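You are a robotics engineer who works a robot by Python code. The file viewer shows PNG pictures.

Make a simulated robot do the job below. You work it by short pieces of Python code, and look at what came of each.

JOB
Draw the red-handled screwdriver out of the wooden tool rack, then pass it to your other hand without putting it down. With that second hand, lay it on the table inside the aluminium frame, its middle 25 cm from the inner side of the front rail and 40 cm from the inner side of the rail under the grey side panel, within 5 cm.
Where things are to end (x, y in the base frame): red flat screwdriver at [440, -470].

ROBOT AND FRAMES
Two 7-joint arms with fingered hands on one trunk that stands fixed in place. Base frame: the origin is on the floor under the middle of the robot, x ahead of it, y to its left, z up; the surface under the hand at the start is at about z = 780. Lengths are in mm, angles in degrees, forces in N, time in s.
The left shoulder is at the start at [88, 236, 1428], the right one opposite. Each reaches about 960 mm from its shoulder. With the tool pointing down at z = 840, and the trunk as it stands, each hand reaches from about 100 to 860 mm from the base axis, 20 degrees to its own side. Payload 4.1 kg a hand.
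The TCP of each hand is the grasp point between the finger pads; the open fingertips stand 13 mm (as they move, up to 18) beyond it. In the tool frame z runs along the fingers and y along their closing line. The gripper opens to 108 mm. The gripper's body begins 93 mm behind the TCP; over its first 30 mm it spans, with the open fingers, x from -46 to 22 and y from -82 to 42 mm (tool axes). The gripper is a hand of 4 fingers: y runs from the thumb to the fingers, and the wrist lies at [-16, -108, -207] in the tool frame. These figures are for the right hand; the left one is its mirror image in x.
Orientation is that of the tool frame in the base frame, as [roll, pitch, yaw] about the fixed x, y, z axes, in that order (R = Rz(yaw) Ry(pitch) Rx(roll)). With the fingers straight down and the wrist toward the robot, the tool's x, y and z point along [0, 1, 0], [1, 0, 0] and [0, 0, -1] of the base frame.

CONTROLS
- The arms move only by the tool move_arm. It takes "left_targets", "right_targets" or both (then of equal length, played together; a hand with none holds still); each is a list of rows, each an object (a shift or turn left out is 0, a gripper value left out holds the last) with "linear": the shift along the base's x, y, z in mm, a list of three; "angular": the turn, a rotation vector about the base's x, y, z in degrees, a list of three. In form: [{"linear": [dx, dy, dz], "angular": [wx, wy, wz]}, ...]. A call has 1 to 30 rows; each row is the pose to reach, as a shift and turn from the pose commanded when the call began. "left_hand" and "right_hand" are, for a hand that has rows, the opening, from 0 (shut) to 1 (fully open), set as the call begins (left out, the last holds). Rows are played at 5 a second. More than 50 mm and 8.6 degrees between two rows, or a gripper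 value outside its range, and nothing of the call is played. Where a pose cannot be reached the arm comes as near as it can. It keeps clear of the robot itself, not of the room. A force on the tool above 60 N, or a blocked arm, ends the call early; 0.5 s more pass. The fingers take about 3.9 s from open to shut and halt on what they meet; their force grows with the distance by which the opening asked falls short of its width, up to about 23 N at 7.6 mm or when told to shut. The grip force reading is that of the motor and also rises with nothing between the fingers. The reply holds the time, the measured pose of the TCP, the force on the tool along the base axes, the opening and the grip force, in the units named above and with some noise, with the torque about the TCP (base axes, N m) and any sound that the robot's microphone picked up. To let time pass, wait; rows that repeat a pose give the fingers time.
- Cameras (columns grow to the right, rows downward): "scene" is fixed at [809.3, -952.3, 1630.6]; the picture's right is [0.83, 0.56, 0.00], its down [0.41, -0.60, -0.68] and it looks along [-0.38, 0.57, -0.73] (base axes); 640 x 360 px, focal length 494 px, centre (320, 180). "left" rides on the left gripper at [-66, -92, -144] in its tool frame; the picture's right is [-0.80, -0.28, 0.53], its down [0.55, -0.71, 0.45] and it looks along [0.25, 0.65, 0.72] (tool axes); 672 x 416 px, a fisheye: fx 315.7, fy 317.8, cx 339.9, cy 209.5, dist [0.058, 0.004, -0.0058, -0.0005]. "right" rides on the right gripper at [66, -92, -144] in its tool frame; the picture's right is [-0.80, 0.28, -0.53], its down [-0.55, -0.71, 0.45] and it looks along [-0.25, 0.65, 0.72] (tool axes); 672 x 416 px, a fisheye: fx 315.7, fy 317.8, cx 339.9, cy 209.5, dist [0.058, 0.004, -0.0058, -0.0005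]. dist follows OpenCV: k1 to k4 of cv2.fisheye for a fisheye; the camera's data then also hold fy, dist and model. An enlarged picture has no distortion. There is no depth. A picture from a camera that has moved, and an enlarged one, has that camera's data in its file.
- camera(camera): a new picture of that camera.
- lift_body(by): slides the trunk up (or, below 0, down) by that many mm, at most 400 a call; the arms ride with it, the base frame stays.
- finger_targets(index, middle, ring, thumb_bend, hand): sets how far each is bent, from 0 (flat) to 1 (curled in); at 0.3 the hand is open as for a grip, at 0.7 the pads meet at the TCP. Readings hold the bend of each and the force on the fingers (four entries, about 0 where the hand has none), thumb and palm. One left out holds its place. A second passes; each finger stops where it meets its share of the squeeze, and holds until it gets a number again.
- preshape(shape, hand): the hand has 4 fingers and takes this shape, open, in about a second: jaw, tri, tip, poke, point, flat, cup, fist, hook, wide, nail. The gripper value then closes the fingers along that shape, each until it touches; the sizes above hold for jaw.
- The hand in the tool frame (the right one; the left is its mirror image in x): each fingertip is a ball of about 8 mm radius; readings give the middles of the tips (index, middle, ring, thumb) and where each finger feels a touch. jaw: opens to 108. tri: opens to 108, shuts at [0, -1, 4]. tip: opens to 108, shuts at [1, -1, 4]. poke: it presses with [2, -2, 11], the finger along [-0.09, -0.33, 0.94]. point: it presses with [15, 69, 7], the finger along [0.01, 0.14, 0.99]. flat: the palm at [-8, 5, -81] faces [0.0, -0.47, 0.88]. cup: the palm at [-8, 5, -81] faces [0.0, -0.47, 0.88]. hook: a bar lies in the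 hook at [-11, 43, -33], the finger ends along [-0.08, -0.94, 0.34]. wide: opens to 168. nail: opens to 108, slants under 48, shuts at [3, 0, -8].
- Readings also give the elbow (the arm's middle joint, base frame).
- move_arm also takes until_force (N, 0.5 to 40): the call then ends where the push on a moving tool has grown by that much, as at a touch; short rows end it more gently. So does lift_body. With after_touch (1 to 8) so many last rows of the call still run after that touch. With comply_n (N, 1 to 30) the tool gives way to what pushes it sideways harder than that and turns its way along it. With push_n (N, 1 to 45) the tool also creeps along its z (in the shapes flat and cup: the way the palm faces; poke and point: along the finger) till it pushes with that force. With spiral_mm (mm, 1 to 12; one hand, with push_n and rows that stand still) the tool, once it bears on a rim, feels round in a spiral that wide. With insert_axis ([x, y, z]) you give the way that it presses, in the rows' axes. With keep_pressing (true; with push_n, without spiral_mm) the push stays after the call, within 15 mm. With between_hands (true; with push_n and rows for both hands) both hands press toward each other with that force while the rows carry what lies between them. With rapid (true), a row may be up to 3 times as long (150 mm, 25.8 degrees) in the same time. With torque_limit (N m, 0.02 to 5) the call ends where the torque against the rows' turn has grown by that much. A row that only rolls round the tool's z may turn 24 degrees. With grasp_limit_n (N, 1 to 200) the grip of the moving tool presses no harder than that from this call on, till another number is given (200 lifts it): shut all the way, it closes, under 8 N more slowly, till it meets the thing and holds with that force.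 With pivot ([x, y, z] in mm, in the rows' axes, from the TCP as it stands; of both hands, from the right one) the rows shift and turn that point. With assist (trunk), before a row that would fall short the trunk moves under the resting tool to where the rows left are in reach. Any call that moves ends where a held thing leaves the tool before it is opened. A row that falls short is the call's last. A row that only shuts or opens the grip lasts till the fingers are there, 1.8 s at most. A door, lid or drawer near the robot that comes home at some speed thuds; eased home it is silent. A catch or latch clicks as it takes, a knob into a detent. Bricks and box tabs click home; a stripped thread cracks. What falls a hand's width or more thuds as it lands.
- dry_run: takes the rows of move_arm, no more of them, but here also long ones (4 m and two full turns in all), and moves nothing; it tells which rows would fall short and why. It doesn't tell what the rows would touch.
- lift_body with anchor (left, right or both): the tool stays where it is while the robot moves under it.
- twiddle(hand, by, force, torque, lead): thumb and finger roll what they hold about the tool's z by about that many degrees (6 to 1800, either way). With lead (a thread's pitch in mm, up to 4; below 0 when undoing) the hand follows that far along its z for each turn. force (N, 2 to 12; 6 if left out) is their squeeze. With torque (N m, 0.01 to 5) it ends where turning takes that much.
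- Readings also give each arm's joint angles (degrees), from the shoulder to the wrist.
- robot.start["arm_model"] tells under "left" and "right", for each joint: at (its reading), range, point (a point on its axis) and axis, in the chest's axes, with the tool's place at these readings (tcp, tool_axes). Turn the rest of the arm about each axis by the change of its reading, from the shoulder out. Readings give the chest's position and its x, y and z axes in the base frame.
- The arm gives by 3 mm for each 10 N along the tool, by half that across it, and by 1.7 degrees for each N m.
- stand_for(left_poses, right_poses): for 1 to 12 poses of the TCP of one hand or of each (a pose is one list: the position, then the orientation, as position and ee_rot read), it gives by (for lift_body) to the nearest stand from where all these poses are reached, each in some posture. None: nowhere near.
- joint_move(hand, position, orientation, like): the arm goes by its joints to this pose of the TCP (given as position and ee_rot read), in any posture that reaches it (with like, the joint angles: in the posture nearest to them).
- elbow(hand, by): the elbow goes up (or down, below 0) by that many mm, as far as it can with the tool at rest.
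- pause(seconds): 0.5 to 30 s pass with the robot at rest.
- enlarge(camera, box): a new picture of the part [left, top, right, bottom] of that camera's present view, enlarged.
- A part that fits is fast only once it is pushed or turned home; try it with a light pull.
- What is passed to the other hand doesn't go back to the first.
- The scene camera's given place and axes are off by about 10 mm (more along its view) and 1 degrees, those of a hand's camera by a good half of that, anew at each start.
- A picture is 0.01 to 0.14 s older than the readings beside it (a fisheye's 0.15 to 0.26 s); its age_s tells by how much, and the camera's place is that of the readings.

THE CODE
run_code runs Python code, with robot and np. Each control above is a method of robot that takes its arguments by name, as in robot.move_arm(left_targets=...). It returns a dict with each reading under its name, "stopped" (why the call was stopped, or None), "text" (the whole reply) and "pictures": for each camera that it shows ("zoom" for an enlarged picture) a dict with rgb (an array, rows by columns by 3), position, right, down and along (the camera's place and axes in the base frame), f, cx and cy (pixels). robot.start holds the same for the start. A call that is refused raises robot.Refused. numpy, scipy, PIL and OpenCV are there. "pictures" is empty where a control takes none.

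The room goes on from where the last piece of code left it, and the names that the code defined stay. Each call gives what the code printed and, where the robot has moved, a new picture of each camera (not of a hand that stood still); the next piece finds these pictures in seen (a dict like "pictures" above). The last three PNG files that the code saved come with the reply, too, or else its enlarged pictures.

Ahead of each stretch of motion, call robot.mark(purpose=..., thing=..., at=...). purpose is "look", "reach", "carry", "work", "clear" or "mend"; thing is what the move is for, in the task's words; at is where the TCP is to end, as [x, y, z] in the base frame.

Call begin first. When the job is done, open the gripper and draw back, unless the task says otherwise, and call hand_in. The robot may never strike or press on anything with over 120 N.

Request:
begin()

```text
The code runs in /workdir/runs/start0.
time: 0.0
left_position: [556.1, -85.9, 1087.9]
left_ee_rot: [-179.9, -0.1, 90.1]
left_wrist_force: [0.5, -0.4, 0.1]
left_torque: [0.02, -0.01, 0.01]
left_finger_gap: 107.5
left_grip_force: 0.0
left_shape: jaw
left_bend: [0.3, 0.3, 0.3, 0.3]
left_finger forces: [0.0, 0.0, 0.0, 0.0, 0.0, 0.1]
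left_fingertips: [[-8.1, 60.8, 3.7], [9.8, 61.1, 4.2], [27.9, 62.4, -0.3], [6.6, -60.8, 2.4]]
left_joint angles: [57.2, 16.8, -73.0, 110.4, 22.0, -101.6, 92.1]
left_elbow: [415.0, 262.6, 1227.5]
right_position: [395.0, -546.7, 1046.5]
right_ee_rot: [-179.9, -0.1, 90.0]
right_wrist_force: [0.0, 0.0, -0.6]
right_torque: [-0.01, 0.0, 0.01]
right_finger_gap: 108.0
right_grip_force: 0.0
right_shape: jaw
right_bend: [0.3, 0.3, 0.3, 0.3]
right_finger forces: [0.0, 0.1, 0.1, 0.0, 0.1, 0.0]
right_fingertips: [[9.5, 61.1, 3.9], [-10.6, 62.7, 3.7], [-28.0, 62.7, -0.1], [-7.0, -61.0, 1.9]]
right_joint angles: [-10.1, 25.3, 33.2, 127.1, 42.0, -91.2, -10.1]
right_elbow: [28.1, -419.5, 1083.7]
trunk travel left (down, up): [-925.0, 15.0]
chest position: [4.1, -2.3, 1418.6]
chest axes: [[1.0, 0.0, -0.0028], [0.0, 1.0, 0.0018], [0.0028, -0.0018, 1.0]]
at 0 s; pictures: scene, right, left
```

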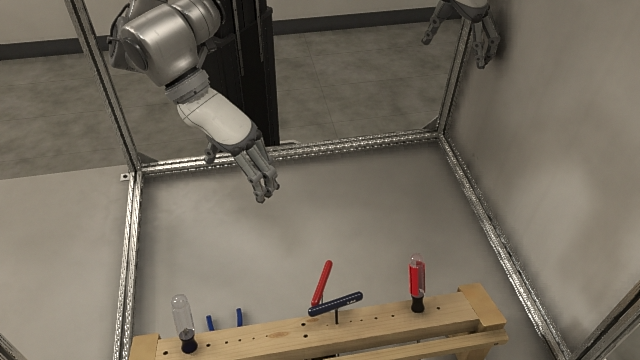

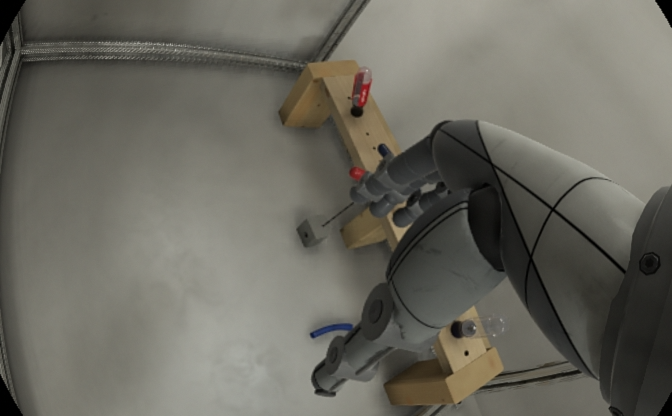

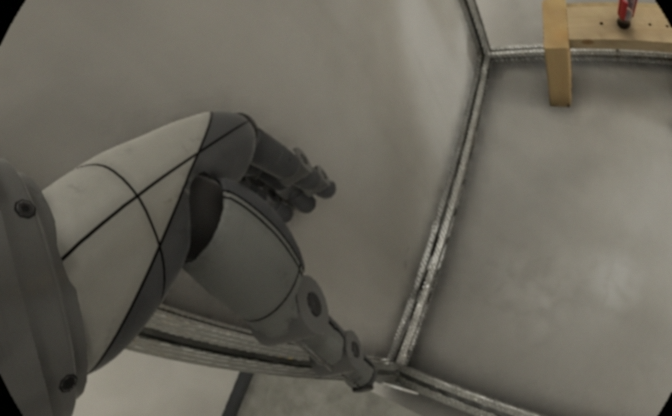

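```python
import json
s=robot.start
for k,v in s.items():
    if k not in('pictures','text'): print(k,v)
for c,p in s['pictures'].items():
    print(c,{k:v for k,v in p.items() if k!='rgb'})
r=robot.enlarge(camera='scene',box=[370,240,470,330]); z1=r['pictures']['zoom']
print({k:v for k,v in z1.items() if k!='rgb'}, z1['rgb'].shape)
r=robot.enlarge(camera='right',box=[310,50,410,140]); z2=r['pictures']['zoom']
print({k:v for k,v in z2.items() if k!='rgb'}, z2['rgb'].shape)
r=robot.enlarge(camera='left',box=[560,0,672,80]); z3=r['pictures']['zoom']
print({k:v for k,v in z3.items() if k!='rgb'}, z3['rgb'].shape)
```

```text
stopped None
time 0.0
left_position [556.1, -85.9, 1087.9]
left_ee_rot [-179.9, -0.1, 90.1]
left_wrist_force [0.5, -0.4, 0.1]
left_torque [0.02, -0.01, 0.01]
left_finger_gap 107.5
left_grip_force 0.0
left_shape jaw
left_bend [0.3, 0.3, 0.3, 0.3]
left_finger forces [0.0, 0.0, 0.0, 0.0, 0.0, 0.1]
left_fingertips [[-8.1, 60.8, 3.7], [9.8, 61.1, 4.2], [27.9, 62.4, -0.3], [6.6, -60.8, 2.4]]
left_joint angles [57.2, 16.8, -73.0, 110.4, 22.0, -101.6, 92.1]
left_elbow [415.0, 262.6, 1227.5]
right_position [395.0, -546.7, 1046.5]
right_ee_rot [-179.9, -0.1, 90.0]
right_wrist_force [0.0, 0.0, -0.6]
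right_torque [-0.01, 0.0, 0.01]
right_finger_gap 108.0
right_grip_force 0.0
right_shape jaw
right_bend [0.3, 0.3, 0.3, 0.3]
right_finger forces [0.0, 0.1, 0.1, 0.0, 0.1, 0.0]
right_fingertips [[9.5, 61.1, 3.9], [-10.6, 62.7, 3.7], [-28.0, 62.7, -0.1], [-7.0, -61.0, 1.9]]
right_joint angles [-10.1, 25.3, 33.2, 127.1, 42.0, -91.2, -10.1]
right_elbow [28.1, -419.5, 1083.7]
trunk travel left (down, up) [-925.0, 15.0]
chest position [4.1, -2.3, 1418.6]
chest axes [[1.0, 0.0, -0.0028], [0.0, 1.0, 0.0018], [0.0028, -0.0018, 1.0]]
arm_model {'left': {'at': [57.18, 16.82, -73.01, 110.38, 22.0, -101.57, 92.1], 'range': [[-66.0, 170.0], [-23.0, 147.0], [-147.0, 147.0], [2.0, 144.0], [-164.0, 164.0], [-115.0, 115.0], [-172.0, 172.0]], 'point': [[66.0, 168.2, 0.2], [84.3, 238.8, 9.6], [181.0, 256.4, -49.8], [411.4, 266.3, -189.9], [422.2, 156.6, -190.8], [440.5, -65.4, -119.9], [473.8, -65.5, -163.7]], 'axis': [[0.0008, -0.9559, -0.2938], [0.5397, -0.2469, 0.8048], [-0.8419, -0.1531, 0.5175], [-0.5175, -0.0435, -0.8546], [0.1495, 0.9788, -0.1403], [-0.7954, 0.0348, -0.605], [-0.6054, 0.0017, 0.7959]], 'slides': [False, False, False, False, False, False, False], 'tcp': [549.6, -82.1, -326.3], 'tool_axes': [[-0.0004, 1.0, -0.0025], [1.0, 0.0004, 0.0044], [0.0045, -0.0025, -1.0]]}, 'right': {'at': [-10.08, 25.35, 33.21, 127.08, 42.05, -91.2, -10.06], 'range': [[-66.0, 170.0], [-23.0, 147.0], [-147.0, 147.0], [2.0, 144.0], [-164.0, 164.0], [-115.0, 115.0], [-172.0, 172.0]], 'point': [[66.0, -163.1, 0.8], [62.2, -236.6, 1.2], [42.6, -285.5, -100.9], [23.2, -416.4, -336.1], [116.3, -455.6, -291.8], [280.2, -558.7, -160.9], [313.5, -558.8, -204.7]], 'axis': [[-0.0008, -0.9548, 0.2972], [-0.985, 0.052, 0.1644], [-0.1708, -0.4252, -0.8889], [-0.5197, -0.7275, 0.4479], [0.7708, -0.1732, 0.6131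], [-0.1391, -0.9849, -0.1033], [0.6054, -0.0021, -0.7959]], 'slides': [False, False, False, False, False, False, False], 'tcp': [389.4, -543.0, -367.4], 'tool_axes': [[0.0001, 1.0, -0.0025], [1.0, -0.0001, 0.0045], [0.0045, -0.0025, -1.0]]}}
scene {'position': array([ 809.3, -952.3, 1630.6]), 'right': array([0.8265, 0.5629, 0.    ]), 'down': array([ 0.4108, -0.6032, -0.6837]), 'along': array([-0.3849,  0.5651, -0.7298]), 'f': 494.5, 'cx': 320.0, 'cy': 180.0, 'age_s': 0.017}
right {'position': array([ 302.4, -481.5, 1192.1]), 'right': array([ 0.2828, -0.7988,  0.5311]), 'down': array([-0.7065, -0.548 , -0.4479]), 'along': array([ 0.6488, -0.2485, -0.7192]), 'f': 315.7, 'cx': 339.9, 'cy': 209.5, 'fy': 317.8, 'dist': array([ 0.058 ,  0.004 , -0.0058, -0.0005]), 'model': 'fisheye', 'age_s': 0.156}
left {'position': array([ 464.8, -154.2, 1232.4]), 'right': array([-0.284 , -0.7971, -0.5329]), 'down': array([-0.7053,  0.5501, -0.4471]), 'along': array([ 0.6495,  0.2489, -0.7184]), 'f': 315.7, 'cx': 339.9, 'cy': 209.5, 'fy': 317.8, 'dist': array([ 0.058 ,  0.004 , -0.0058, -0.0005]), 'model': 'fisheye', 'age_s': 0.201}
{'position': array([ 809.3, -952.3, 1630.6]), 'right': array([0.8265, 0.5629, 0.    ]), 'down': array([ 0.4108, -0.6032, -0.6837]), 'along': array([-0.3849,  0.5651, -0.7298]), 'f': 1978.2, 'cx': -80.0, 'cy': -240.0, 'age_s': 0.017} (360, 640, 3)
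{'position': array([ 302.4, -481.5, 1192.1]), 'right': array([ 0.2828, -0.7988,  0.5311]), 'down': array([-0.7065, -0.548 , -0.4479]), 'along': array([ 0.6488, -0.2485, -0.7192]), 'f': 1953.4, 'cx': 198.9, 'cy': 1087.7, 'age_s': 0.156} (672, 672, 3)
{'position': array([ 464.8, -154.2, 1232.4]), 'right': array([-0.284 , -0.7971, -0.5329]), 'down': array([-0.7053,  0.5501, -0.4471]), 'along': array([ 0.6495,  0.2489, -0.7184]), 'f': 408.4, 'cx': -204.0, 'cy': 875.7, 'age_s': 0.201} (672, 672, 3)
at 0 s; pictures: 002_zoom.png, 003_zoom.png, 004_zoom.png
```

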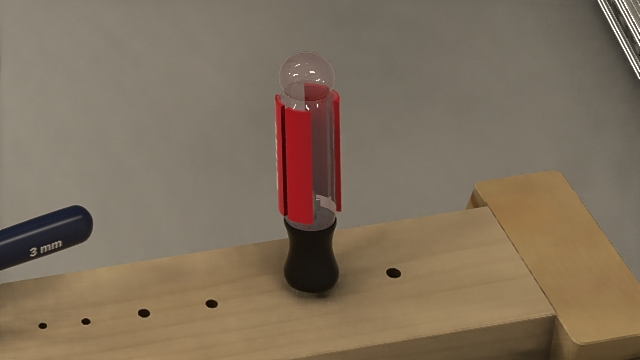

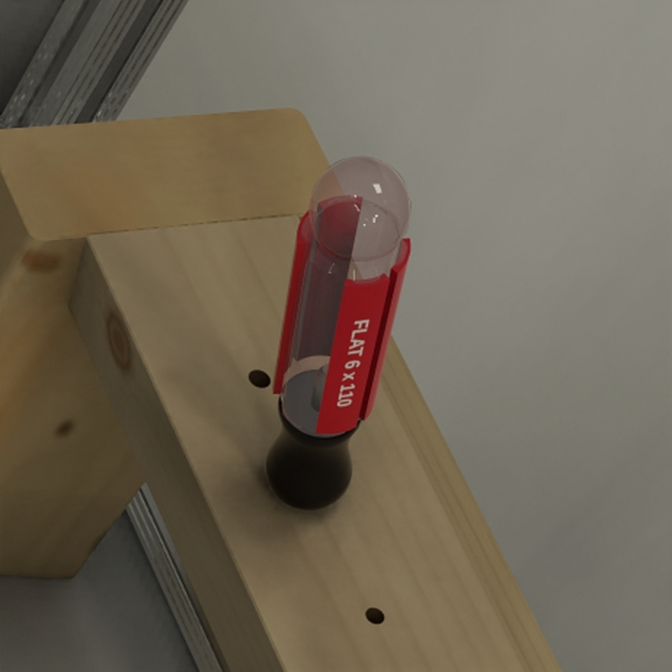

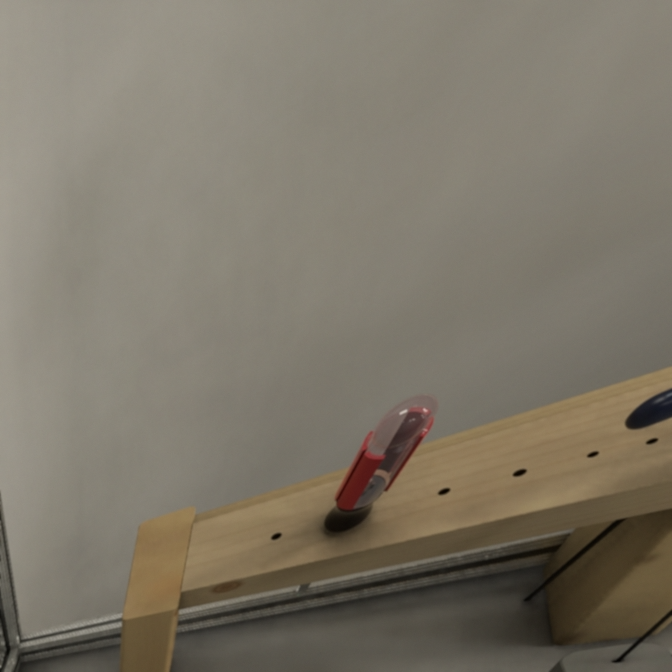

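```python
import cv2
from PIL import Image
from scipy.spatial.transform import Rotation as Rot
def ray(p,u,v):
    if p.get('model')=='fisheye':
        K=np.array([[p['f'],0,p['cx']],[0,p['fy'],p['cy']],[0,0,1]])
        xd=(u-p['cx'])/p['f']; yd=(v-p['cy'])/p['fy']; td=np.hypot(xd,yd); k=p['dist']; t=td
        for _ in range(30): t=td/(1+k[0]*t**2+k[1]*t**4+k[2]*t**6+k[3]*t**8)
        d=np.array([np.sin(t)*xd/td,np.sin(t)*yd/td,np.cos(t)])
    else:
        d=np.array([(u-p['cx'])/p['f'],(v-p['cy'])/p['f'],1.])
    d=d[0]*np.array(p['right'])+d[1]*np.array(p['down'])+d[2]*np.array(p['along'])
    return np.array(p['position'],float),d/np.linalg.norm(d)
def proj(p,X):
    d=np.array(X,float)-p['position']; x,y,z=d@p['right'],d@p['down'],d@p['along']
    if p.get('model')=='fisheye':
        r=np.hypot(x,y); t=np.arctan2(r,z); k=p['dist']; td=t*(1+k[0]*t**2+k[1]*t**4+k[2]*t**6+k[3]*t**8)
        return np.array([p['cx']+p['f']*td*x/r,p['cy']+p['fy']*td*y/r])
    return np.array([p['cx']+p['f']*x/z,p['cy']+p['f']*y/z])
def tri(*obs):
    A=np.zeros((3,3));b=np.zeros(3);rs=[ray(*o) for o in obs]
    for o,d in rs:
        M=np.eye(3)-np.outer(d,d);A+=M;b+=M@o
    X=np.linalg.solve(A,b)
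    return X.round(1),[round(float(np.linalg.norm(np.cross(X-o,d))),1) for o,d in rs]
def onz(p,u,v,z):
    o,d=ray(p,u,v);return (o+d*(z-o[2])/d[2]).round(1)
print('ball',tri((z1,307,78),(z2,361,207),(z3,404,424)))
print('ball sr',tri((z1,307,78),(z2,361,207)))
print('ball lr',tri((z2,361,207),(z3,404,424)))
print('base',tri((z1,311,270),(z2,309,468),(z3,348,514)))
print('hole1',tri((z1,393,272),(z2,259,378),(z3,276,536)))
print('hole2',tri((z1,211,303),(z2,374,615),(z3,444,491)))
print('hole2 lr',tri((z2,374,615),(z3,444,491)))
P=s['pictures']
for c in P:
    Image.fromarray(P[c]['rgb']).resize((P[c]['rgb'].shape[1]*2,P[c]['rgb'].shape[0]*2),Image.LANCZOS).save(f'{c}_2x.png')
```

```text
ball (array([ 694.5, -511.4, 1000. ]), [6.6, 5.3, 2.8])
ball sr (array([ 692.8, -512.9, 1002. ]), [5.7, 5.7])
ball lr (array([ 695.4, -507.7, 1002.1]), [2.2, 2.2])
base (array([ 723.7, -541.7,  927.8]), [7.2, 5.2, 3.0])
hole1 (array([ 750.2, -521.1,  923. ]), [7.4, 5.1, 3.0])
hole2 (array([ 697.8, -573.5,  923. ]), [7.8, 5.9, 3.1])
hole2 lr (array([ 698.8, -568.9,  925.6]), [2.1, 2.1])
at 0 s; pictures: scene_2x.png, right_2x.png, left_2x.png
```

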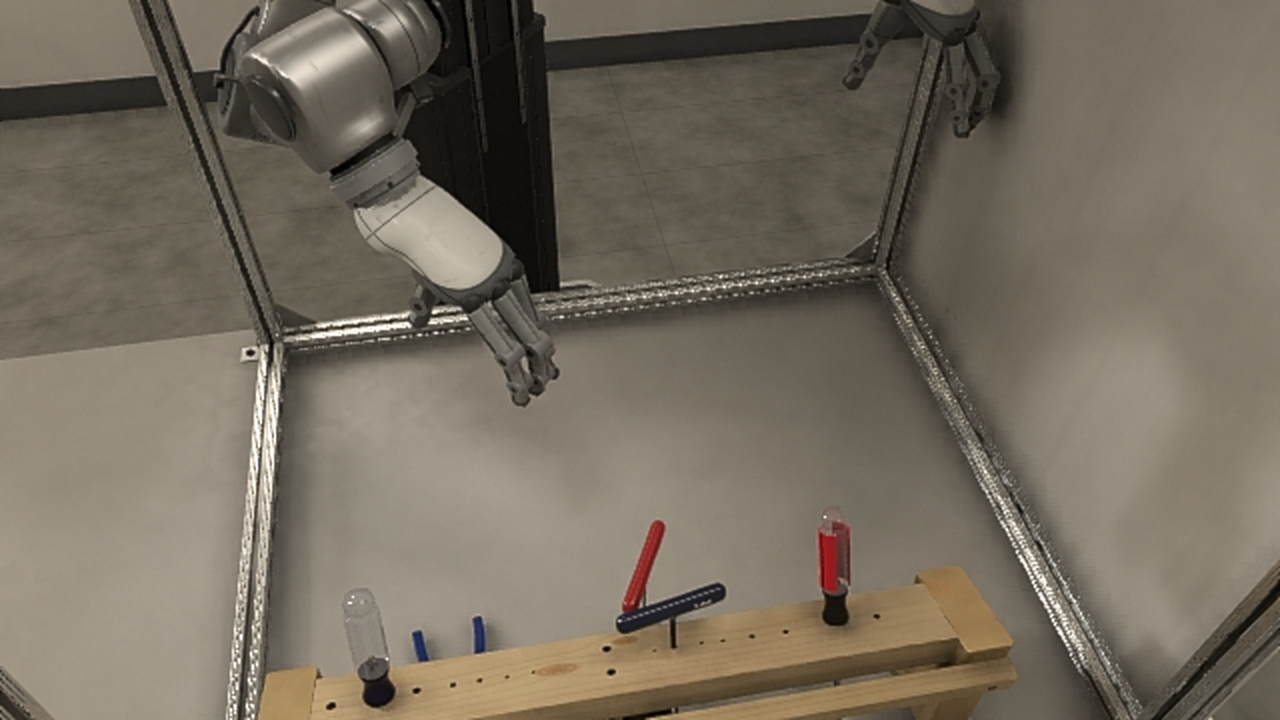

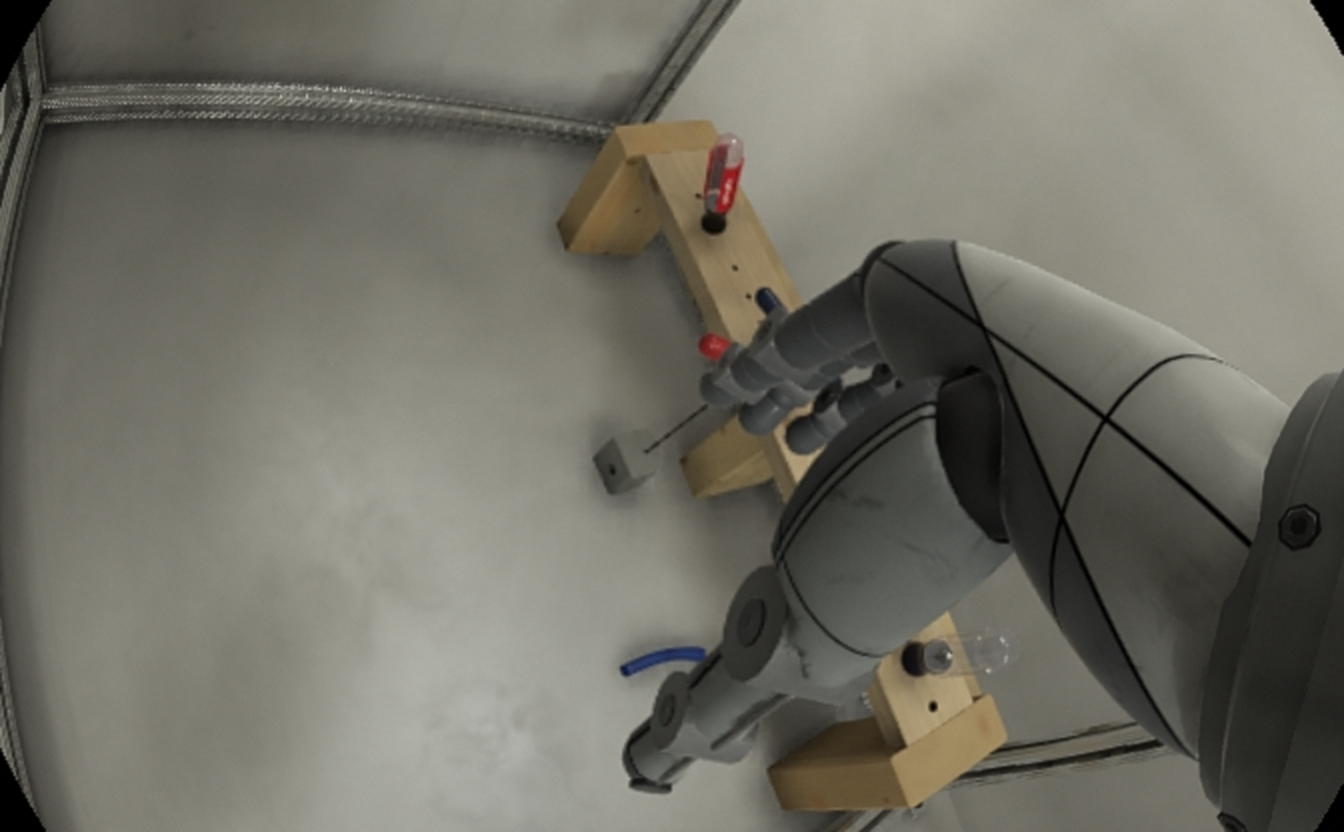

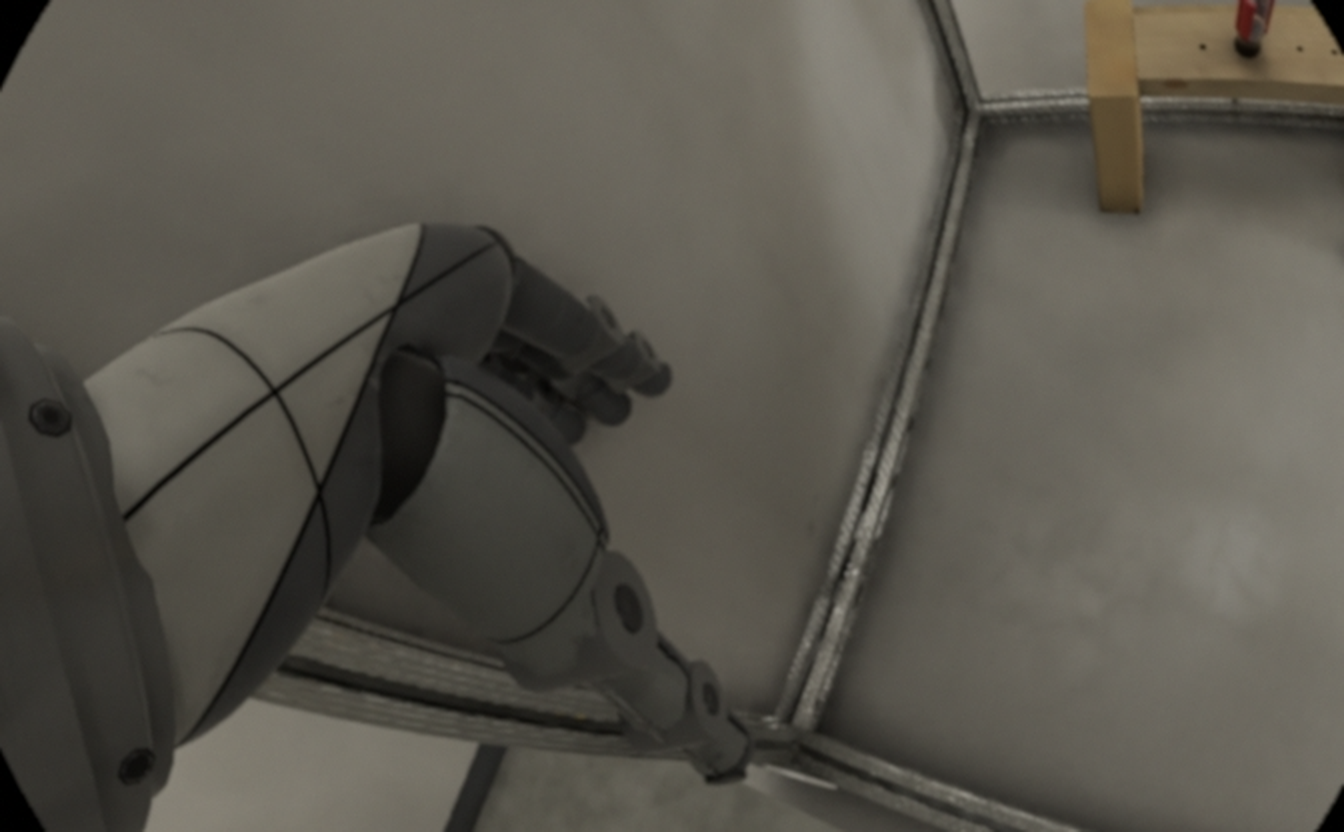

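```python
S,Rr,L=P['scene'],P['right'],P['left']
print('front-left inner corner',tri((S,440,139),(Rr,22,59),(L,408,367)))
print('rear-left',tri((Rr,312,67),(L,491,58)))
for n,o in dict(FL=(S,439,141),FR=(S,143,175),Lside=(S,555,359),Rside=(S,128,335),FLl=(L,409,367),RLl=(L,491,62),Rear2=(L,671,66),F2=(L,540,415),FLr=(Rr,22,62),r2=(Rr,300,71)).items():
    print(n,onz(*o,780),onz(*o,800))
print('red T tip',tri((S,329,263),(Rr,354,173)))
print('blue T tip',tri((S,359,296),(Rr,382,148)))
print('clear ball',tri((S,179,301),(Rr,499,325)))
print('clear base',tri((S,189,346),(Rr,458,329)))
print('block',onz(Rr,310,235,790))
print('plier',onz(Rr,312,335,790),onz(S,239,309,790),onz(S,208,316,790))
print('rack feet',onz(Rr,280,114,780),onz(Rr,283,125,780),onz(L,550,105,780),onz(L,570,105,780),onz(Rr,341,231,780),onz(Rr,385,385,780))
print(proj(S,[440,-470,790]))
for n,X in (('Lthumb',[556-61,-86+6.6,1088-2]),('Lidx',[556+61,-86-8,1084]),('Rthumb',[395-61,-546.7-7,1044.5]),('Rring',[395+62.7,-546.7-28,1046.5]),('Ridx',[395+61,-546.7+9.5,1042.5])): print(n,proj(S,X)*2)
za=robot.enlarge(camera='scene',box=[400,0,560,160])['pictures']['zoom']
zb=robot.enlarge(camera='scene',box=[40,0,300,210])['pictures']['zoom']
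zc=robot.enlarge(camera='left',box=[60,250,440,416])['pictures']['zoom']
```

```text
front-left inner corner (array([541.9, -12.2, 790.2]), [5.5, 2.8, 6.5])
rear-left (array([ 945.8, -421.9,  816.2]), [2.6, 2.6])
FL [534.4 -10.8 780. ] [540.9 -32.9 800. ]
FR [   3.4 -517.3  780. ] [  22.4 -527.5  800. ]
Lside [ 945.6 -417.7  780. ] [ 942.4 -430.2  800. ]
Rside [ 289.4 -810.4  780. ] [ 301.6 -813.8  800. ]
FLl [548.6  -6.1 780. ] [544.9 -12.6 800. ]
RLl [ 973.  -434.1  780. ] [ 950.6 -421.7  800. ]
Rear2 [ 703.2 -679.8  780. ] [ 692.6 -656.5  800. ]
F2 [ 411.9 -138.3  780. ] [ 414.2 -139.   800. ]
FLr [542.6 -11.5 780. ] [530.9 -34.3 800. ]
r2 [ 964.6 -402.5  780. ] [ 932.4 -406.4  800. ]
red T tip (array([ 571. , -567.2,  955.1]), [6.0, 6.0])
blue T tip (array([ 643. , -591.1,  957. ]), [7.1, 7.1])
clear ball (array([ 456.4, -770.1, 1009.2]), [8.1, 8.1])
clear base (array([ 477.5, -791.5,  931.7]), [9.0, 9.0])
block [ 584.3 -589.6  790. ]
plier [ 441.7 -650.7  790. ] [ 426.9 -660.2  790. ] [ 388.8 -703.5  790. ]
rack feet [ 792.2 -433.8  780. ] [ 770.6 -452.1  780. ] [ 793.4 -432.2  780. ] [ 768.5 -458.   780. ] [ 634.2 -640.5  780. ] [ 422.4 -802.3  780. ]
[303.77265984 243.52771916]
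Lthumb [866.39048029  83.05165379]
Lidx [974.70934178 129.75857534]
Rthumb [440.68799093 318.62381444]
Rring [540.40133221 394.6391992 ]
Ridx [567.85166128 368.11231136]
at 0 s; pictures: 005_zoom.png, 006_zoom.png, 007_zoom.png
```

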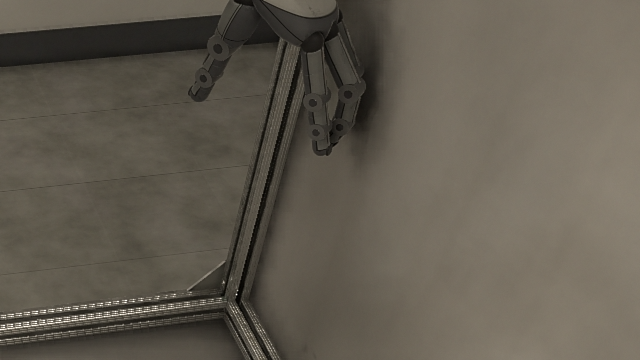

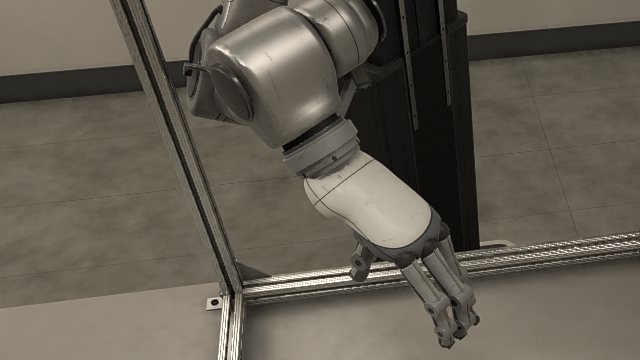

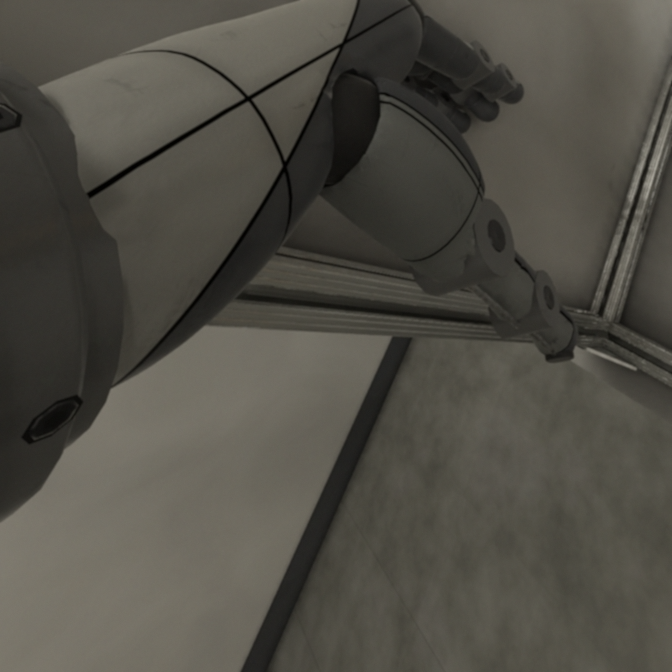

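```python
def Rof(e): return Rot.from_euler('xyz',e,degrees=True).as_matrix()
def tips(r,h): return np.array(r[h+'_position'])+np.array(r[h+'_fingertips'])@Rof(r[h+'_ee_rot']).T
def draw(p,pts,name,rad=None,extra=()):
    im=np.ascontiguousarray(p['rgb']).copy()
    im=np.clip((im/255.)**0.75*255,0,255).astype(np.uint8)
    for X in pts:
        q=proj(p,X); 
        if not np.all(np.abs(q)<5000): continue
        cv2.drawMarker(im,(int(round(q[0])),int(round(q[1]))),(0,255,0),cv2.MARKER_CROSS,7,1)
        if rad: cv2.circle(im,(int(round(q[0])),int(round(q[1]))),int(round(rad*p['f']/((np.array(X)-p['position'])@p['along']))),(0,255,0),1)
        print(name,q.round(1))
    Image.fromarray(im).save(name+'.png')
fr=robot.enlarge(camera='right',box=[335,160,425,250])['pictures']['zoom']
ft=robot.enlarge(camera='right',box=[290,325,380,415])['pictures']['zoom']
fs=robot.enlarge(camera='scene',box=[190,140,300,210])['pictures']['zoom']
draw(fr,tips(s,'right')[:3],'fr',8);draw(ft,tips(s,'right')[3:],'ft',8);draw(fs,tips(s,'right'),'fs',8)
```

```text
fr [124.1 254.8]
fr [289.6 357. ]
fr [447.6 435.9]
ft [218.9 371.4]
fs [520.4 226.6]
fs [485.3 267.9]
fs [449.6 294.9]
fs [193.   98.9]
at 0 s; pictures: fr.png, ft.png, fs.png
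```

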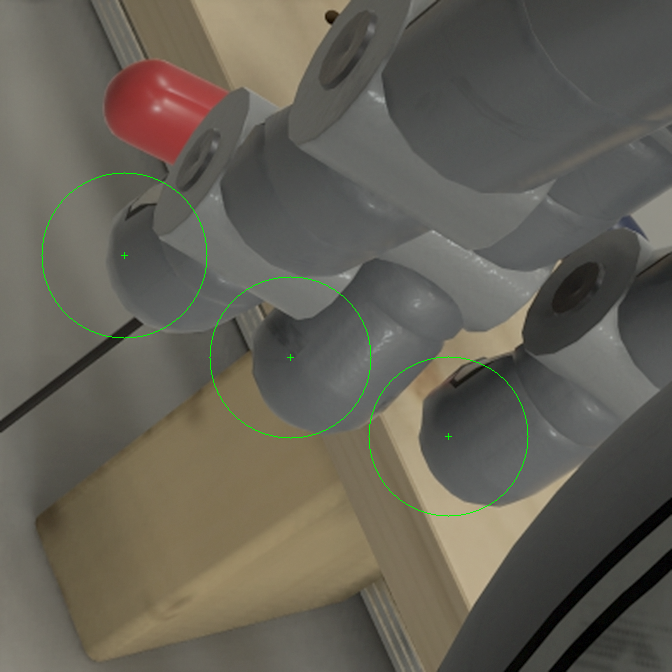

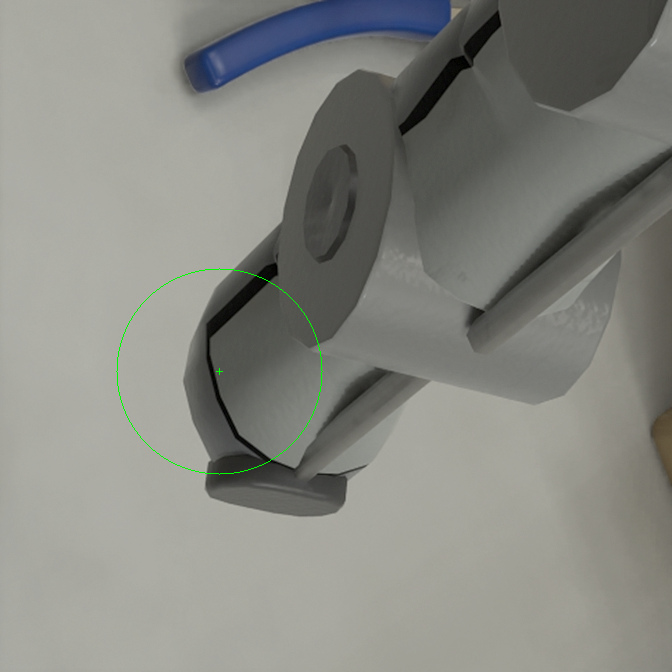

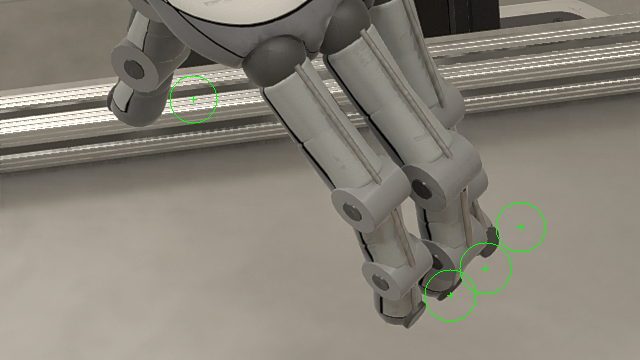

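```python
fl=robot.enlarge(camera='left',box=[260,145,350,235])['pictures']['zoom']
flt=robot.enlarge(camera='left',box=[330,325,420,415])['pictures']['zoom']
fsl=robot.enlarge(camera='scene',box=[405,15,515,80])['pictures']['zoom']
draw(fl,tips(s,'left')[:3],'fl',8);draw(flt,tips(s,'left')[3:],'flt',8);draw(fsl,tips(s,'left'),'fsl',8)
```

```text
fl [470.5 400.9]
fl [329.7 503.3]
fl [158.5 574.1]
flt [227.4 391.1]
fsl [471.5 275.7]
fsl [490.7 253.2]
fsl [516.  219.7]
fsl [172.1 148. ]
at 0 s; pictures: fl.png, flt.png, fsl.png
```

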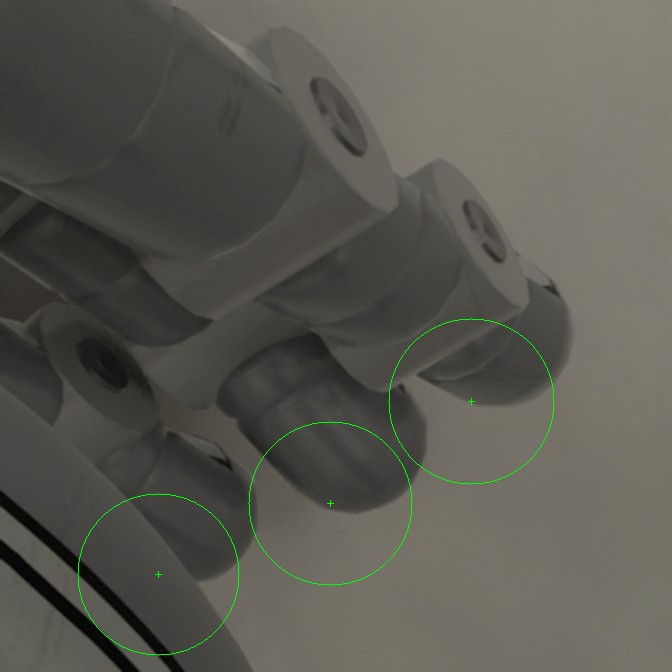

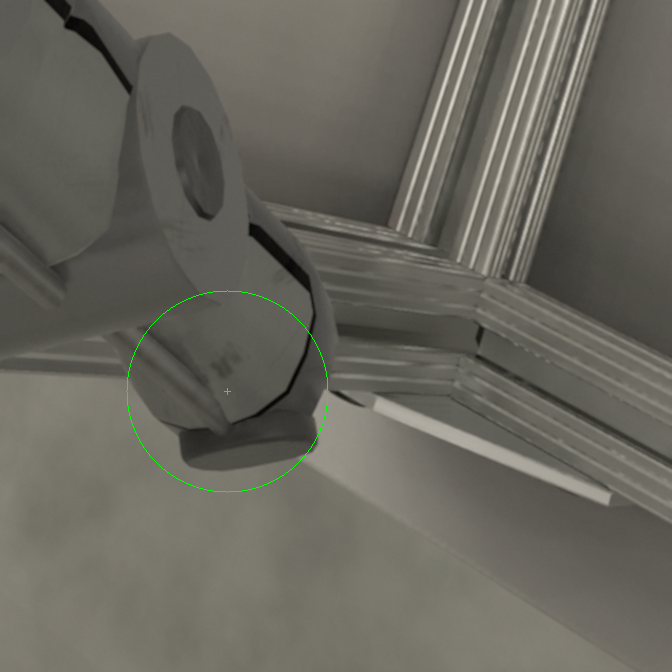

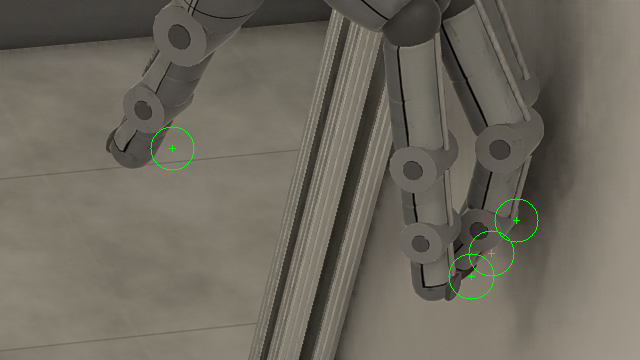

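```python
g1=robot.enlarge(camera='right',box=[420,295,530,405])['pictures']['zoom']
g2=robot.enlarge(camera='scene',box=[120,280,260,360])['pictures']['zoom']
g3=robot.enlarge(camera='left',box=[596,0,672,50])['pictures']['zoom']
```

```text
at 0 s; pictures: 014_zoom.png, 015_zoom.png, 016_zoom.png
```

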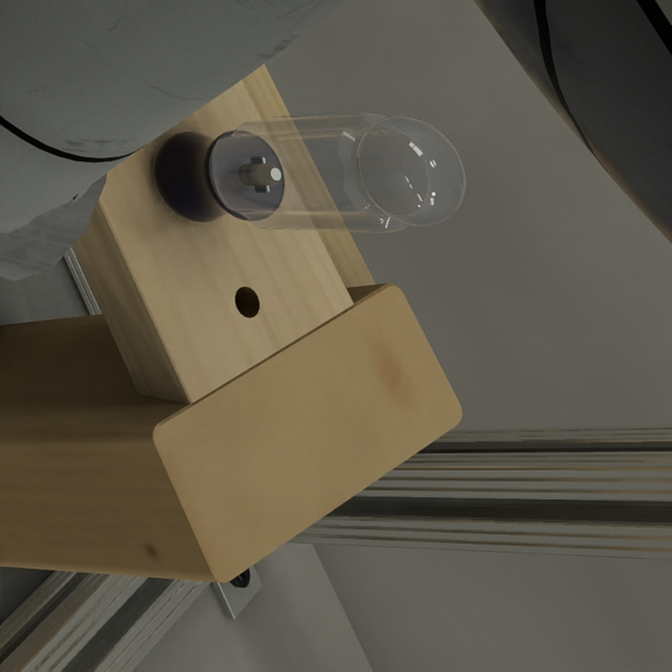

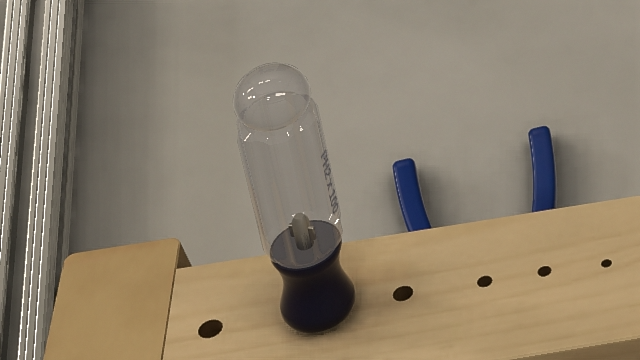

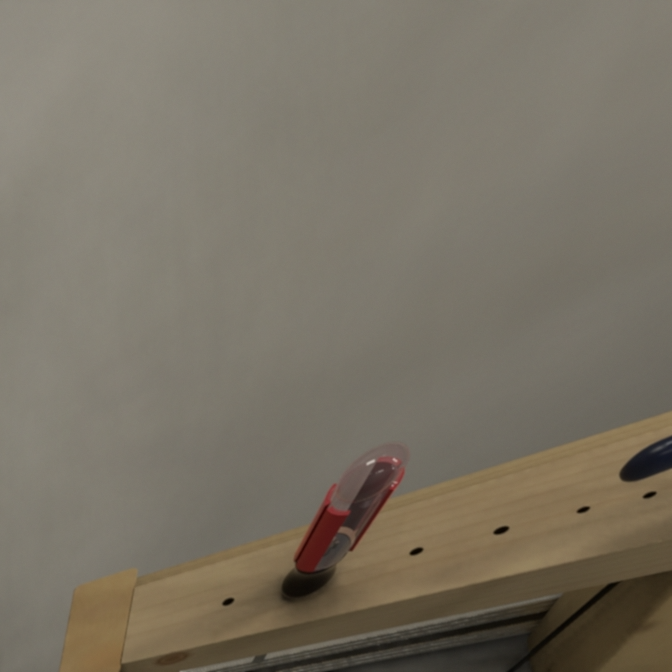

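```python
from scipy.optimize import least_squares
def corr(p,c):
    B=np.array([p['right'],p['down'],p['along']]).T
    B2=B@Rot.from_rotvec(np.radians(c[3:])).as_matrix()
    q=dict(p);q['position']=np.array(p['position'])+B@c[:3];q['right'],q['down'],q['along']=B2.T
    return q
TR,TL=tips(s,'right'),tips(s,'left')
known=[('right',fr,186,256,TR[0],.7),('right',fr,331,355,TR[1],1.),('right',fr,495,430,TR[2],.8),('right',ft,287,378,TR[3],1.2),
('left',fl,495,328,TL[0],.7),('left',fl,350,437,TL[1],.8),('left',fl,183,507,TL[2],.8),('left',flt,232,334,TL[3],1.2),
('scene',fs,138,102,TR[3],1.2),('scene',fs,398,300,TR[2],1),('scene',fs,436,275,TR[1],1.5),('scene',fs,472,234,TR[0],1.5),
('scene',fsl,133,146,TL[3],1.2),('scene',fsl,433,279,TL[0],1.)]
feat=dict(ball=[('scene',z1,307,78),('right',z2,361,207)],
hole1=[('scene',z1,393,272),('right',z2,259,378),('left',z3,276,536)],
hole2=[('scene',z1,211,303),('right',z2,374,615),('left',z3,444,491)],
hole3=[('scene',z1,144,313),('left',z3,519,472)],
hole5=[('scene',z1,43,326),('left',z3,651,441)],
base=[('scene',z1,311,270),('right',z2,309,468),('left',z3,348,514)],
cball=[('scene',g2,272,97),('right',g1,411,171)],
cshaft=[('scene',g2,300,217),('right',g1,275,175)],
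holeE=[('scene',g2,210,328),('right',g1,247,302)],
plier=[('scene',g2,540,130),('right',ft,208,68)],
bcorner=[('scene',z1,487,207),('right',z2,88,236),('left',z3,181,594)])
names=list(feat);ci=dict(scene=0,right=1,left=2)
def rr(c,p,u,v,X,C):
    o,d=ray(corr(p,C[ci[c]]),u,v);return np.cross(X-o,d)
def fitcams():
    global CAL,FX
    names=list(feat)
    def res(x):
        C=x[:18].reshape(3,6);Xs=x[18:].reshape(-1,3)
        out=[C[0]/[8,8,14,.8,.8,.8],C[1]/[4,4,6,.5,.5,.5],C[2]/[4,4,6,.5,.5,.5]]
        for c,p,u,v,X,sg in known: out.append(rr(c,p,u,v,X,C)/sg)
        for n,X in zip(names,Xs):
            for c,p,u,v in feat[n]: out.append(rr(c,p,u,v,X,C)/(0.5 if 'hole' in n else 1.2))
        return np.concatenate(out)
    x0=np.concatenate([np.zeros(18)]+[tri(*[o[1:] for o in feat[n]])[0] for n in names])
    sol=least_squares(res,x0);CAL=sol.x[:18].reshape(3,6);FX=dict(zip(names,sol.x[18:].reshape(-1,3)))
    sd=np.sqrt(np.diag(np.linalg.inv(sol.jac.T@sol.jac)))
    print(CAL.round(2),sol.cost,sd[18:21].round(1))
    for n in names: print(n,FX[n].round(1))
fitcams()
def C(c,p): return corr(p,CAL[ci[c]])
a=FX['ball']-FX['base'];print(np.linalg.norm(a),a/np.linalg.norm(a))
a=FX['cball']-FX['cshaft'];print(np.linalg.norm(a),a/np.linalg.norm(a))
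a=FX['hole1']-FX['holeE'];print(np.linalg.norm(a),a/np.linalg.norm(a))
a=FX['ball']-(FX['hole1']*.55+FX['hole2']*.45);print(np.linalg.norm(a),a/np.linalg.norm(a))
dep=(FX['ball']-z2['position'])@z2['along'];print('mm/px',dep/z2['f'],(FX['ball']-z1['position'])@z1['along']/z1['f'])
print('corner',onz(C('left',flt),528,284,780),onz(C('left',flt),528,284,810),onz(C('left',flt),500,278,810))
print('FR',onz(C('scene',zb),243,303,780),onz(C('scene',zb),243,290,810))
for t in (dict(right_targets=[dict(linear=[50,0,0])]),): print(robot.dry_run(**t))
```

```text
[[ 6.49 -1.7  10.51  0.    0.59 -0.13]
 [-4.53 -0.92 -0.71 -0.25 -0.17  0.21]
 [-1.84  5.53  1.04 -0.19 -0.08 -0.56]] 8.021102634913284 [1.6 1.3 1.7]
ball [ 699.6 -505.5  998. ]
hole1 [ 754.5 -514.8  920.3]
hole2 [ 701.7 -567.   920.6]
hole3 [ 682.2 -585.1  920.2]
hole5 [ 652.4 -611.3  919.2]
base [ 727.9 -535.3  925.3]
cball [ 459.2 -760.3 1005.7]
cshaft [ 471.1 -772.7  960.3]
holeE [ 456.  -807.5  923.7]
plier [ 438.6 -646.5  790.6]
bcorner [ 772.9 -459.8  909.7]
83.55828725308658 [-0.33873355  0.35706857  0.87049504]
48.58734132269007 [-0.246101    0.25614542  0.93478544]
418.0646726399723 [ 0.71406733  0.70003011 -0.00810516]
89.82008989721857 [-0.34690261  0.36487575  0.86401636]
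mm/px 0.20643004978322632 0.3823450953486419
corner [546.7  -3.  780. ] [541.1 -12.8 810. ] [544.4  -7.4 810. ]
FR [  24.3 -508.8  780. ] [  34.  -507.7  810. ]
{'stopped': None, 'text': 'every row is in reach\nright fingertips at the last pose, as now bent (base frame): [[505.0, -537.0, 1044.0], [506.0, -556.0, 1044.0], [506.0, -574.0, 1048.0], [383.0, -553.0, 1046.0]]', 'every row is in reach': '', 'right fingertips at the last pose, as now bent (base frame)': [[505.0, -537.0, 1044.0], [506.0, -556.0, 1044.0], [506.0, -574.0, 1048.0], [383.0, -553.0, 1046.0]], 'pictures': {}}
at 0 s; pictures: scene
```

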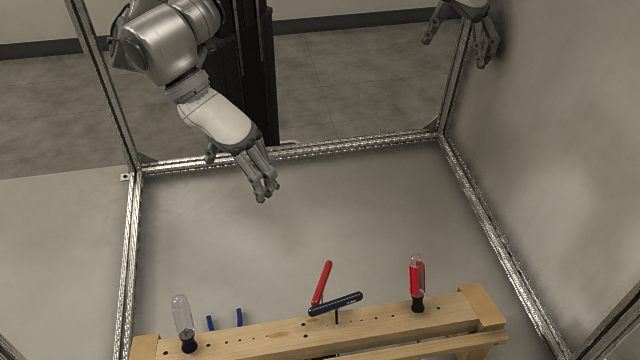

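```python
AM=s['arm_model'];CH0=np.array(s['chest position']);CA=np.array(s['chest axes']).T
def fk(h,q,dz=0):
    m=AM[h];R=np.eye(3);t=np.zeros(3);pts=[];ax=[]
    for i in range(7):
        p=R@np.array(m['point'][i])+t;a=R@np.array(m['axis'][i]);a/=np.linalg.norm(a)
        pts.append(p);ax.append(a)
        Ri=Rot.from_rotvec(a*np.radians(q[i]-m['at'][i])).as_matrix()
        R=Ri@R;t=Ri@(t-p)+p
    ch=CH0+[0,0,dz]
    return CA@(R@np.array(m['tcp'])+t)+ch,CA@R@np.array(m['tool_axes']).T,np.array(pts)@CA.T+ch,np.array(ax)@CA.T
def ik(h,q,p,R,dz=0,n=40):
    q=np.array(q,float);rg=np.array(AM[h]['range'])
    for _ in range(n):
        P_,R_,pts,ax=fk(h,q,dz)
        e=np.r_[(p-P_)/300,Rot.from_matrix(R@R_.T).as_rotvec()]
        if np.linalg.norm(e)<1e-3:break
        J=np.vstack([np.cross(ax,P_-pts).T/300,ax.T])
        dq=J.T@np.linalg.solve(J@J.T+1e-3*np.eye(6),e)
        dq*=min(1,.3/np.abs(dq).max())
        q=np.clip(q+np.degrees(dq),rg[:,0],rg[:,1])
    return q,np.linalg.norm(e)*300
O=np.array([546,-5,0.]);W=np.array([.714,.700,0]);U=np.array([.700,-.714,0]);Z=np.array([0,0,1.])
def cell(X): X=np.array(X)-O;return np.array([X@W,X@U,X[2]]).round()
def unit(v): v=np.array(v,float);return v/np.linalg.norm(v)
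def eul(R): return Rot.from_matrix(R).as_euler('xyz',degrees=True).round(2).tolist()
def rv(v,deg): return Rot.from_rotvec(unit(v)*np.radians(deg)).as_matrix()
def sim(h,q,p0,R0,p1,R1,dz0=0,dz1=0,n=12,show=3):
    w=Rot.from_matrix(R1@R0.T).as_rotvec()
    print(h,'move',round(np.linalg.norm(p1-p0)),'turn',round(np.degrees(np.linalg.norm(w))))
    for i in range(1,n+1):
        t=i/n;dz=dz0+(dz1-dz0)*t
        q,e=ik(h,q,p0+(p1-p0)*t,Rot.from_rotvec(w*t).as_matrix()@R0,dz)
        pts=fk(h,q,dz)[2]
        if i%(n//show)==0: print('  ',q.round(),'err',round(e,1),'elbow',cell(pts[3]),'wrist',cell(pts[5]))
    return q
for h in('left','right'): print(fk(h,s[h+'_joint angles'])[0],s[h+'_position'])
A=unit([-.343,.361,.867]);TOP=FX['ball']+10.3*A
def station(c,p,u,v,top=None,ax=None):
    top=TOP if top is None else top; ax=A if ax is None else ax
    o,d=ray(C(c,p),u,v);x=np.linalg.lstsq(np.c_[-ax,-d],o-top,rcond=None)[0]
    return round(x[0],1),round(np.linalg.norm(top-ax*x[0]-o-d*x[1]),1)
for n,uv in dict(redtop=(275,96),redtop2=(340,94),redbot=(279,212),redbot2=(341,210),black=(284,221),waist=(289,243),waist2=(332,243),bulb=(284,272),bulb2=(339,272)).items(): print(n,station('scene',z1,*uv))
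o,d=ray(C('scene',z1),555,316);Bk=o+d*((FX['bcorner']-o)@W)/(d@W);print('board',cell(FX['bcorner']),cell(Bk))
o,d=ray(C('right',z2),69,303);Bk=o+d*((FX['bcorner']-o)@W)/(d@W);print('under',cell(Bk))
Up=unit(U-(U@A)*A);yR=rv(A,23)@Up;RG=np.c_[np.cross(yR,-A),yR,-A];PG=TOP-19*A
print('grasp',PG,eul(RG))
R0=Rof(s['right_ee_rot']);p0=np.array(s['right_position'])
q=sim('right',s['right_joint angles'],p0,R0,PG+60*A,RG)
q=sim('right',q,PG+60*A,RG,PG,RG,show=1)
qx=sim('right',q,PG,RG,PG+140*A,RG,show=1)
for hd in(0,20,45):
  for tilt in (0,8):
    d=np.array([np.cos(np.radians(hd)),np.sin(np.radians(hd)),0]);RL=rv(d,-tilt)@np.c_[d,np.cross(-Z,d),-Z]
    pl=np.array([440,-470,795])-46*d
    print(hd,tilt,RL[:,2].round(2),robot.stand_for(left_poses=[pl.tolist()+eul(RL)])['text'])
```

```text
[ 552.69643209  -84.00928622 1090.91451028] [556.1, -85.9, 1087.9]
[ 392.26182308 -544.51193055 1048.87012083] [395.0, -546.7, 1046.5]
redtop (np.float64(18.1), np.float64(12.2))
redtop2 (np.float64(16.9), np.float64(12.0))
redbot (np.float64(68.0), np.float64(11.8))
redbot2 (np.float64(66.4), np.float64(11.8))
black (np.float64(71.9), np.float64(9.9))
waist (np.float64(81.6), np.float64(8.2))
waist2 (np.float64(81.1), np.float64(8.2))
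bulb (np.float64(94.5), np.float64(10.4))
bulb2 (np.float64(93.8), np.float64(10.7))
board [-156.  484.  910.] [-156.  543.  929.]
under [-156.  491.  888.]
grasp [ 702.58240451 -508.64729643  990.48876222] [152.32, 11.7, 64.68]
right move 293 turn 37
   [ -1.  19.  24. 121.  21. -81.  -6.] err 0.0 elbow [-586.  -52. 1062.] wrist [-489.  225. 1235.]
   [  8.  12.  17. 111.   1. -67.  -0.] err 0.0 elbow [-503.  -44. 1054.] wrist [-395.  237. 1208.]
   [ 18.   4.  17.  93. -23. -49.  10.] err 0.0 elbow [-415.  -39. 1066.] wrist [-296.  255. 1176.]
right move 60 turn 0
   [ 20.   5.  20.  80. -24. -38.  13.] err 0.1 elbow [-413.  -25. 1071.] wrist [-297.  285. 1124.]
right move 140 turn 0
   [ 18.   3.  15. 106. -22. -62.   6.] err 0.2 elbow [-407.  -45. 1065.] wrist [-296.  215. 1245.]
0 0 [ 0.  0. -1.] by: None
0 8 [ 0.   -0.14 -0.99] by: None
20 0 [ 0.  0. -1.] by: None
20 8 [ 0.05 -0.13 -0.99] by: None
45 0 [ 0.  0. -1.] by: None
45 8 [ 0.1  -0.1  -0.99] by: None
at 0 s; pictures: scene
```

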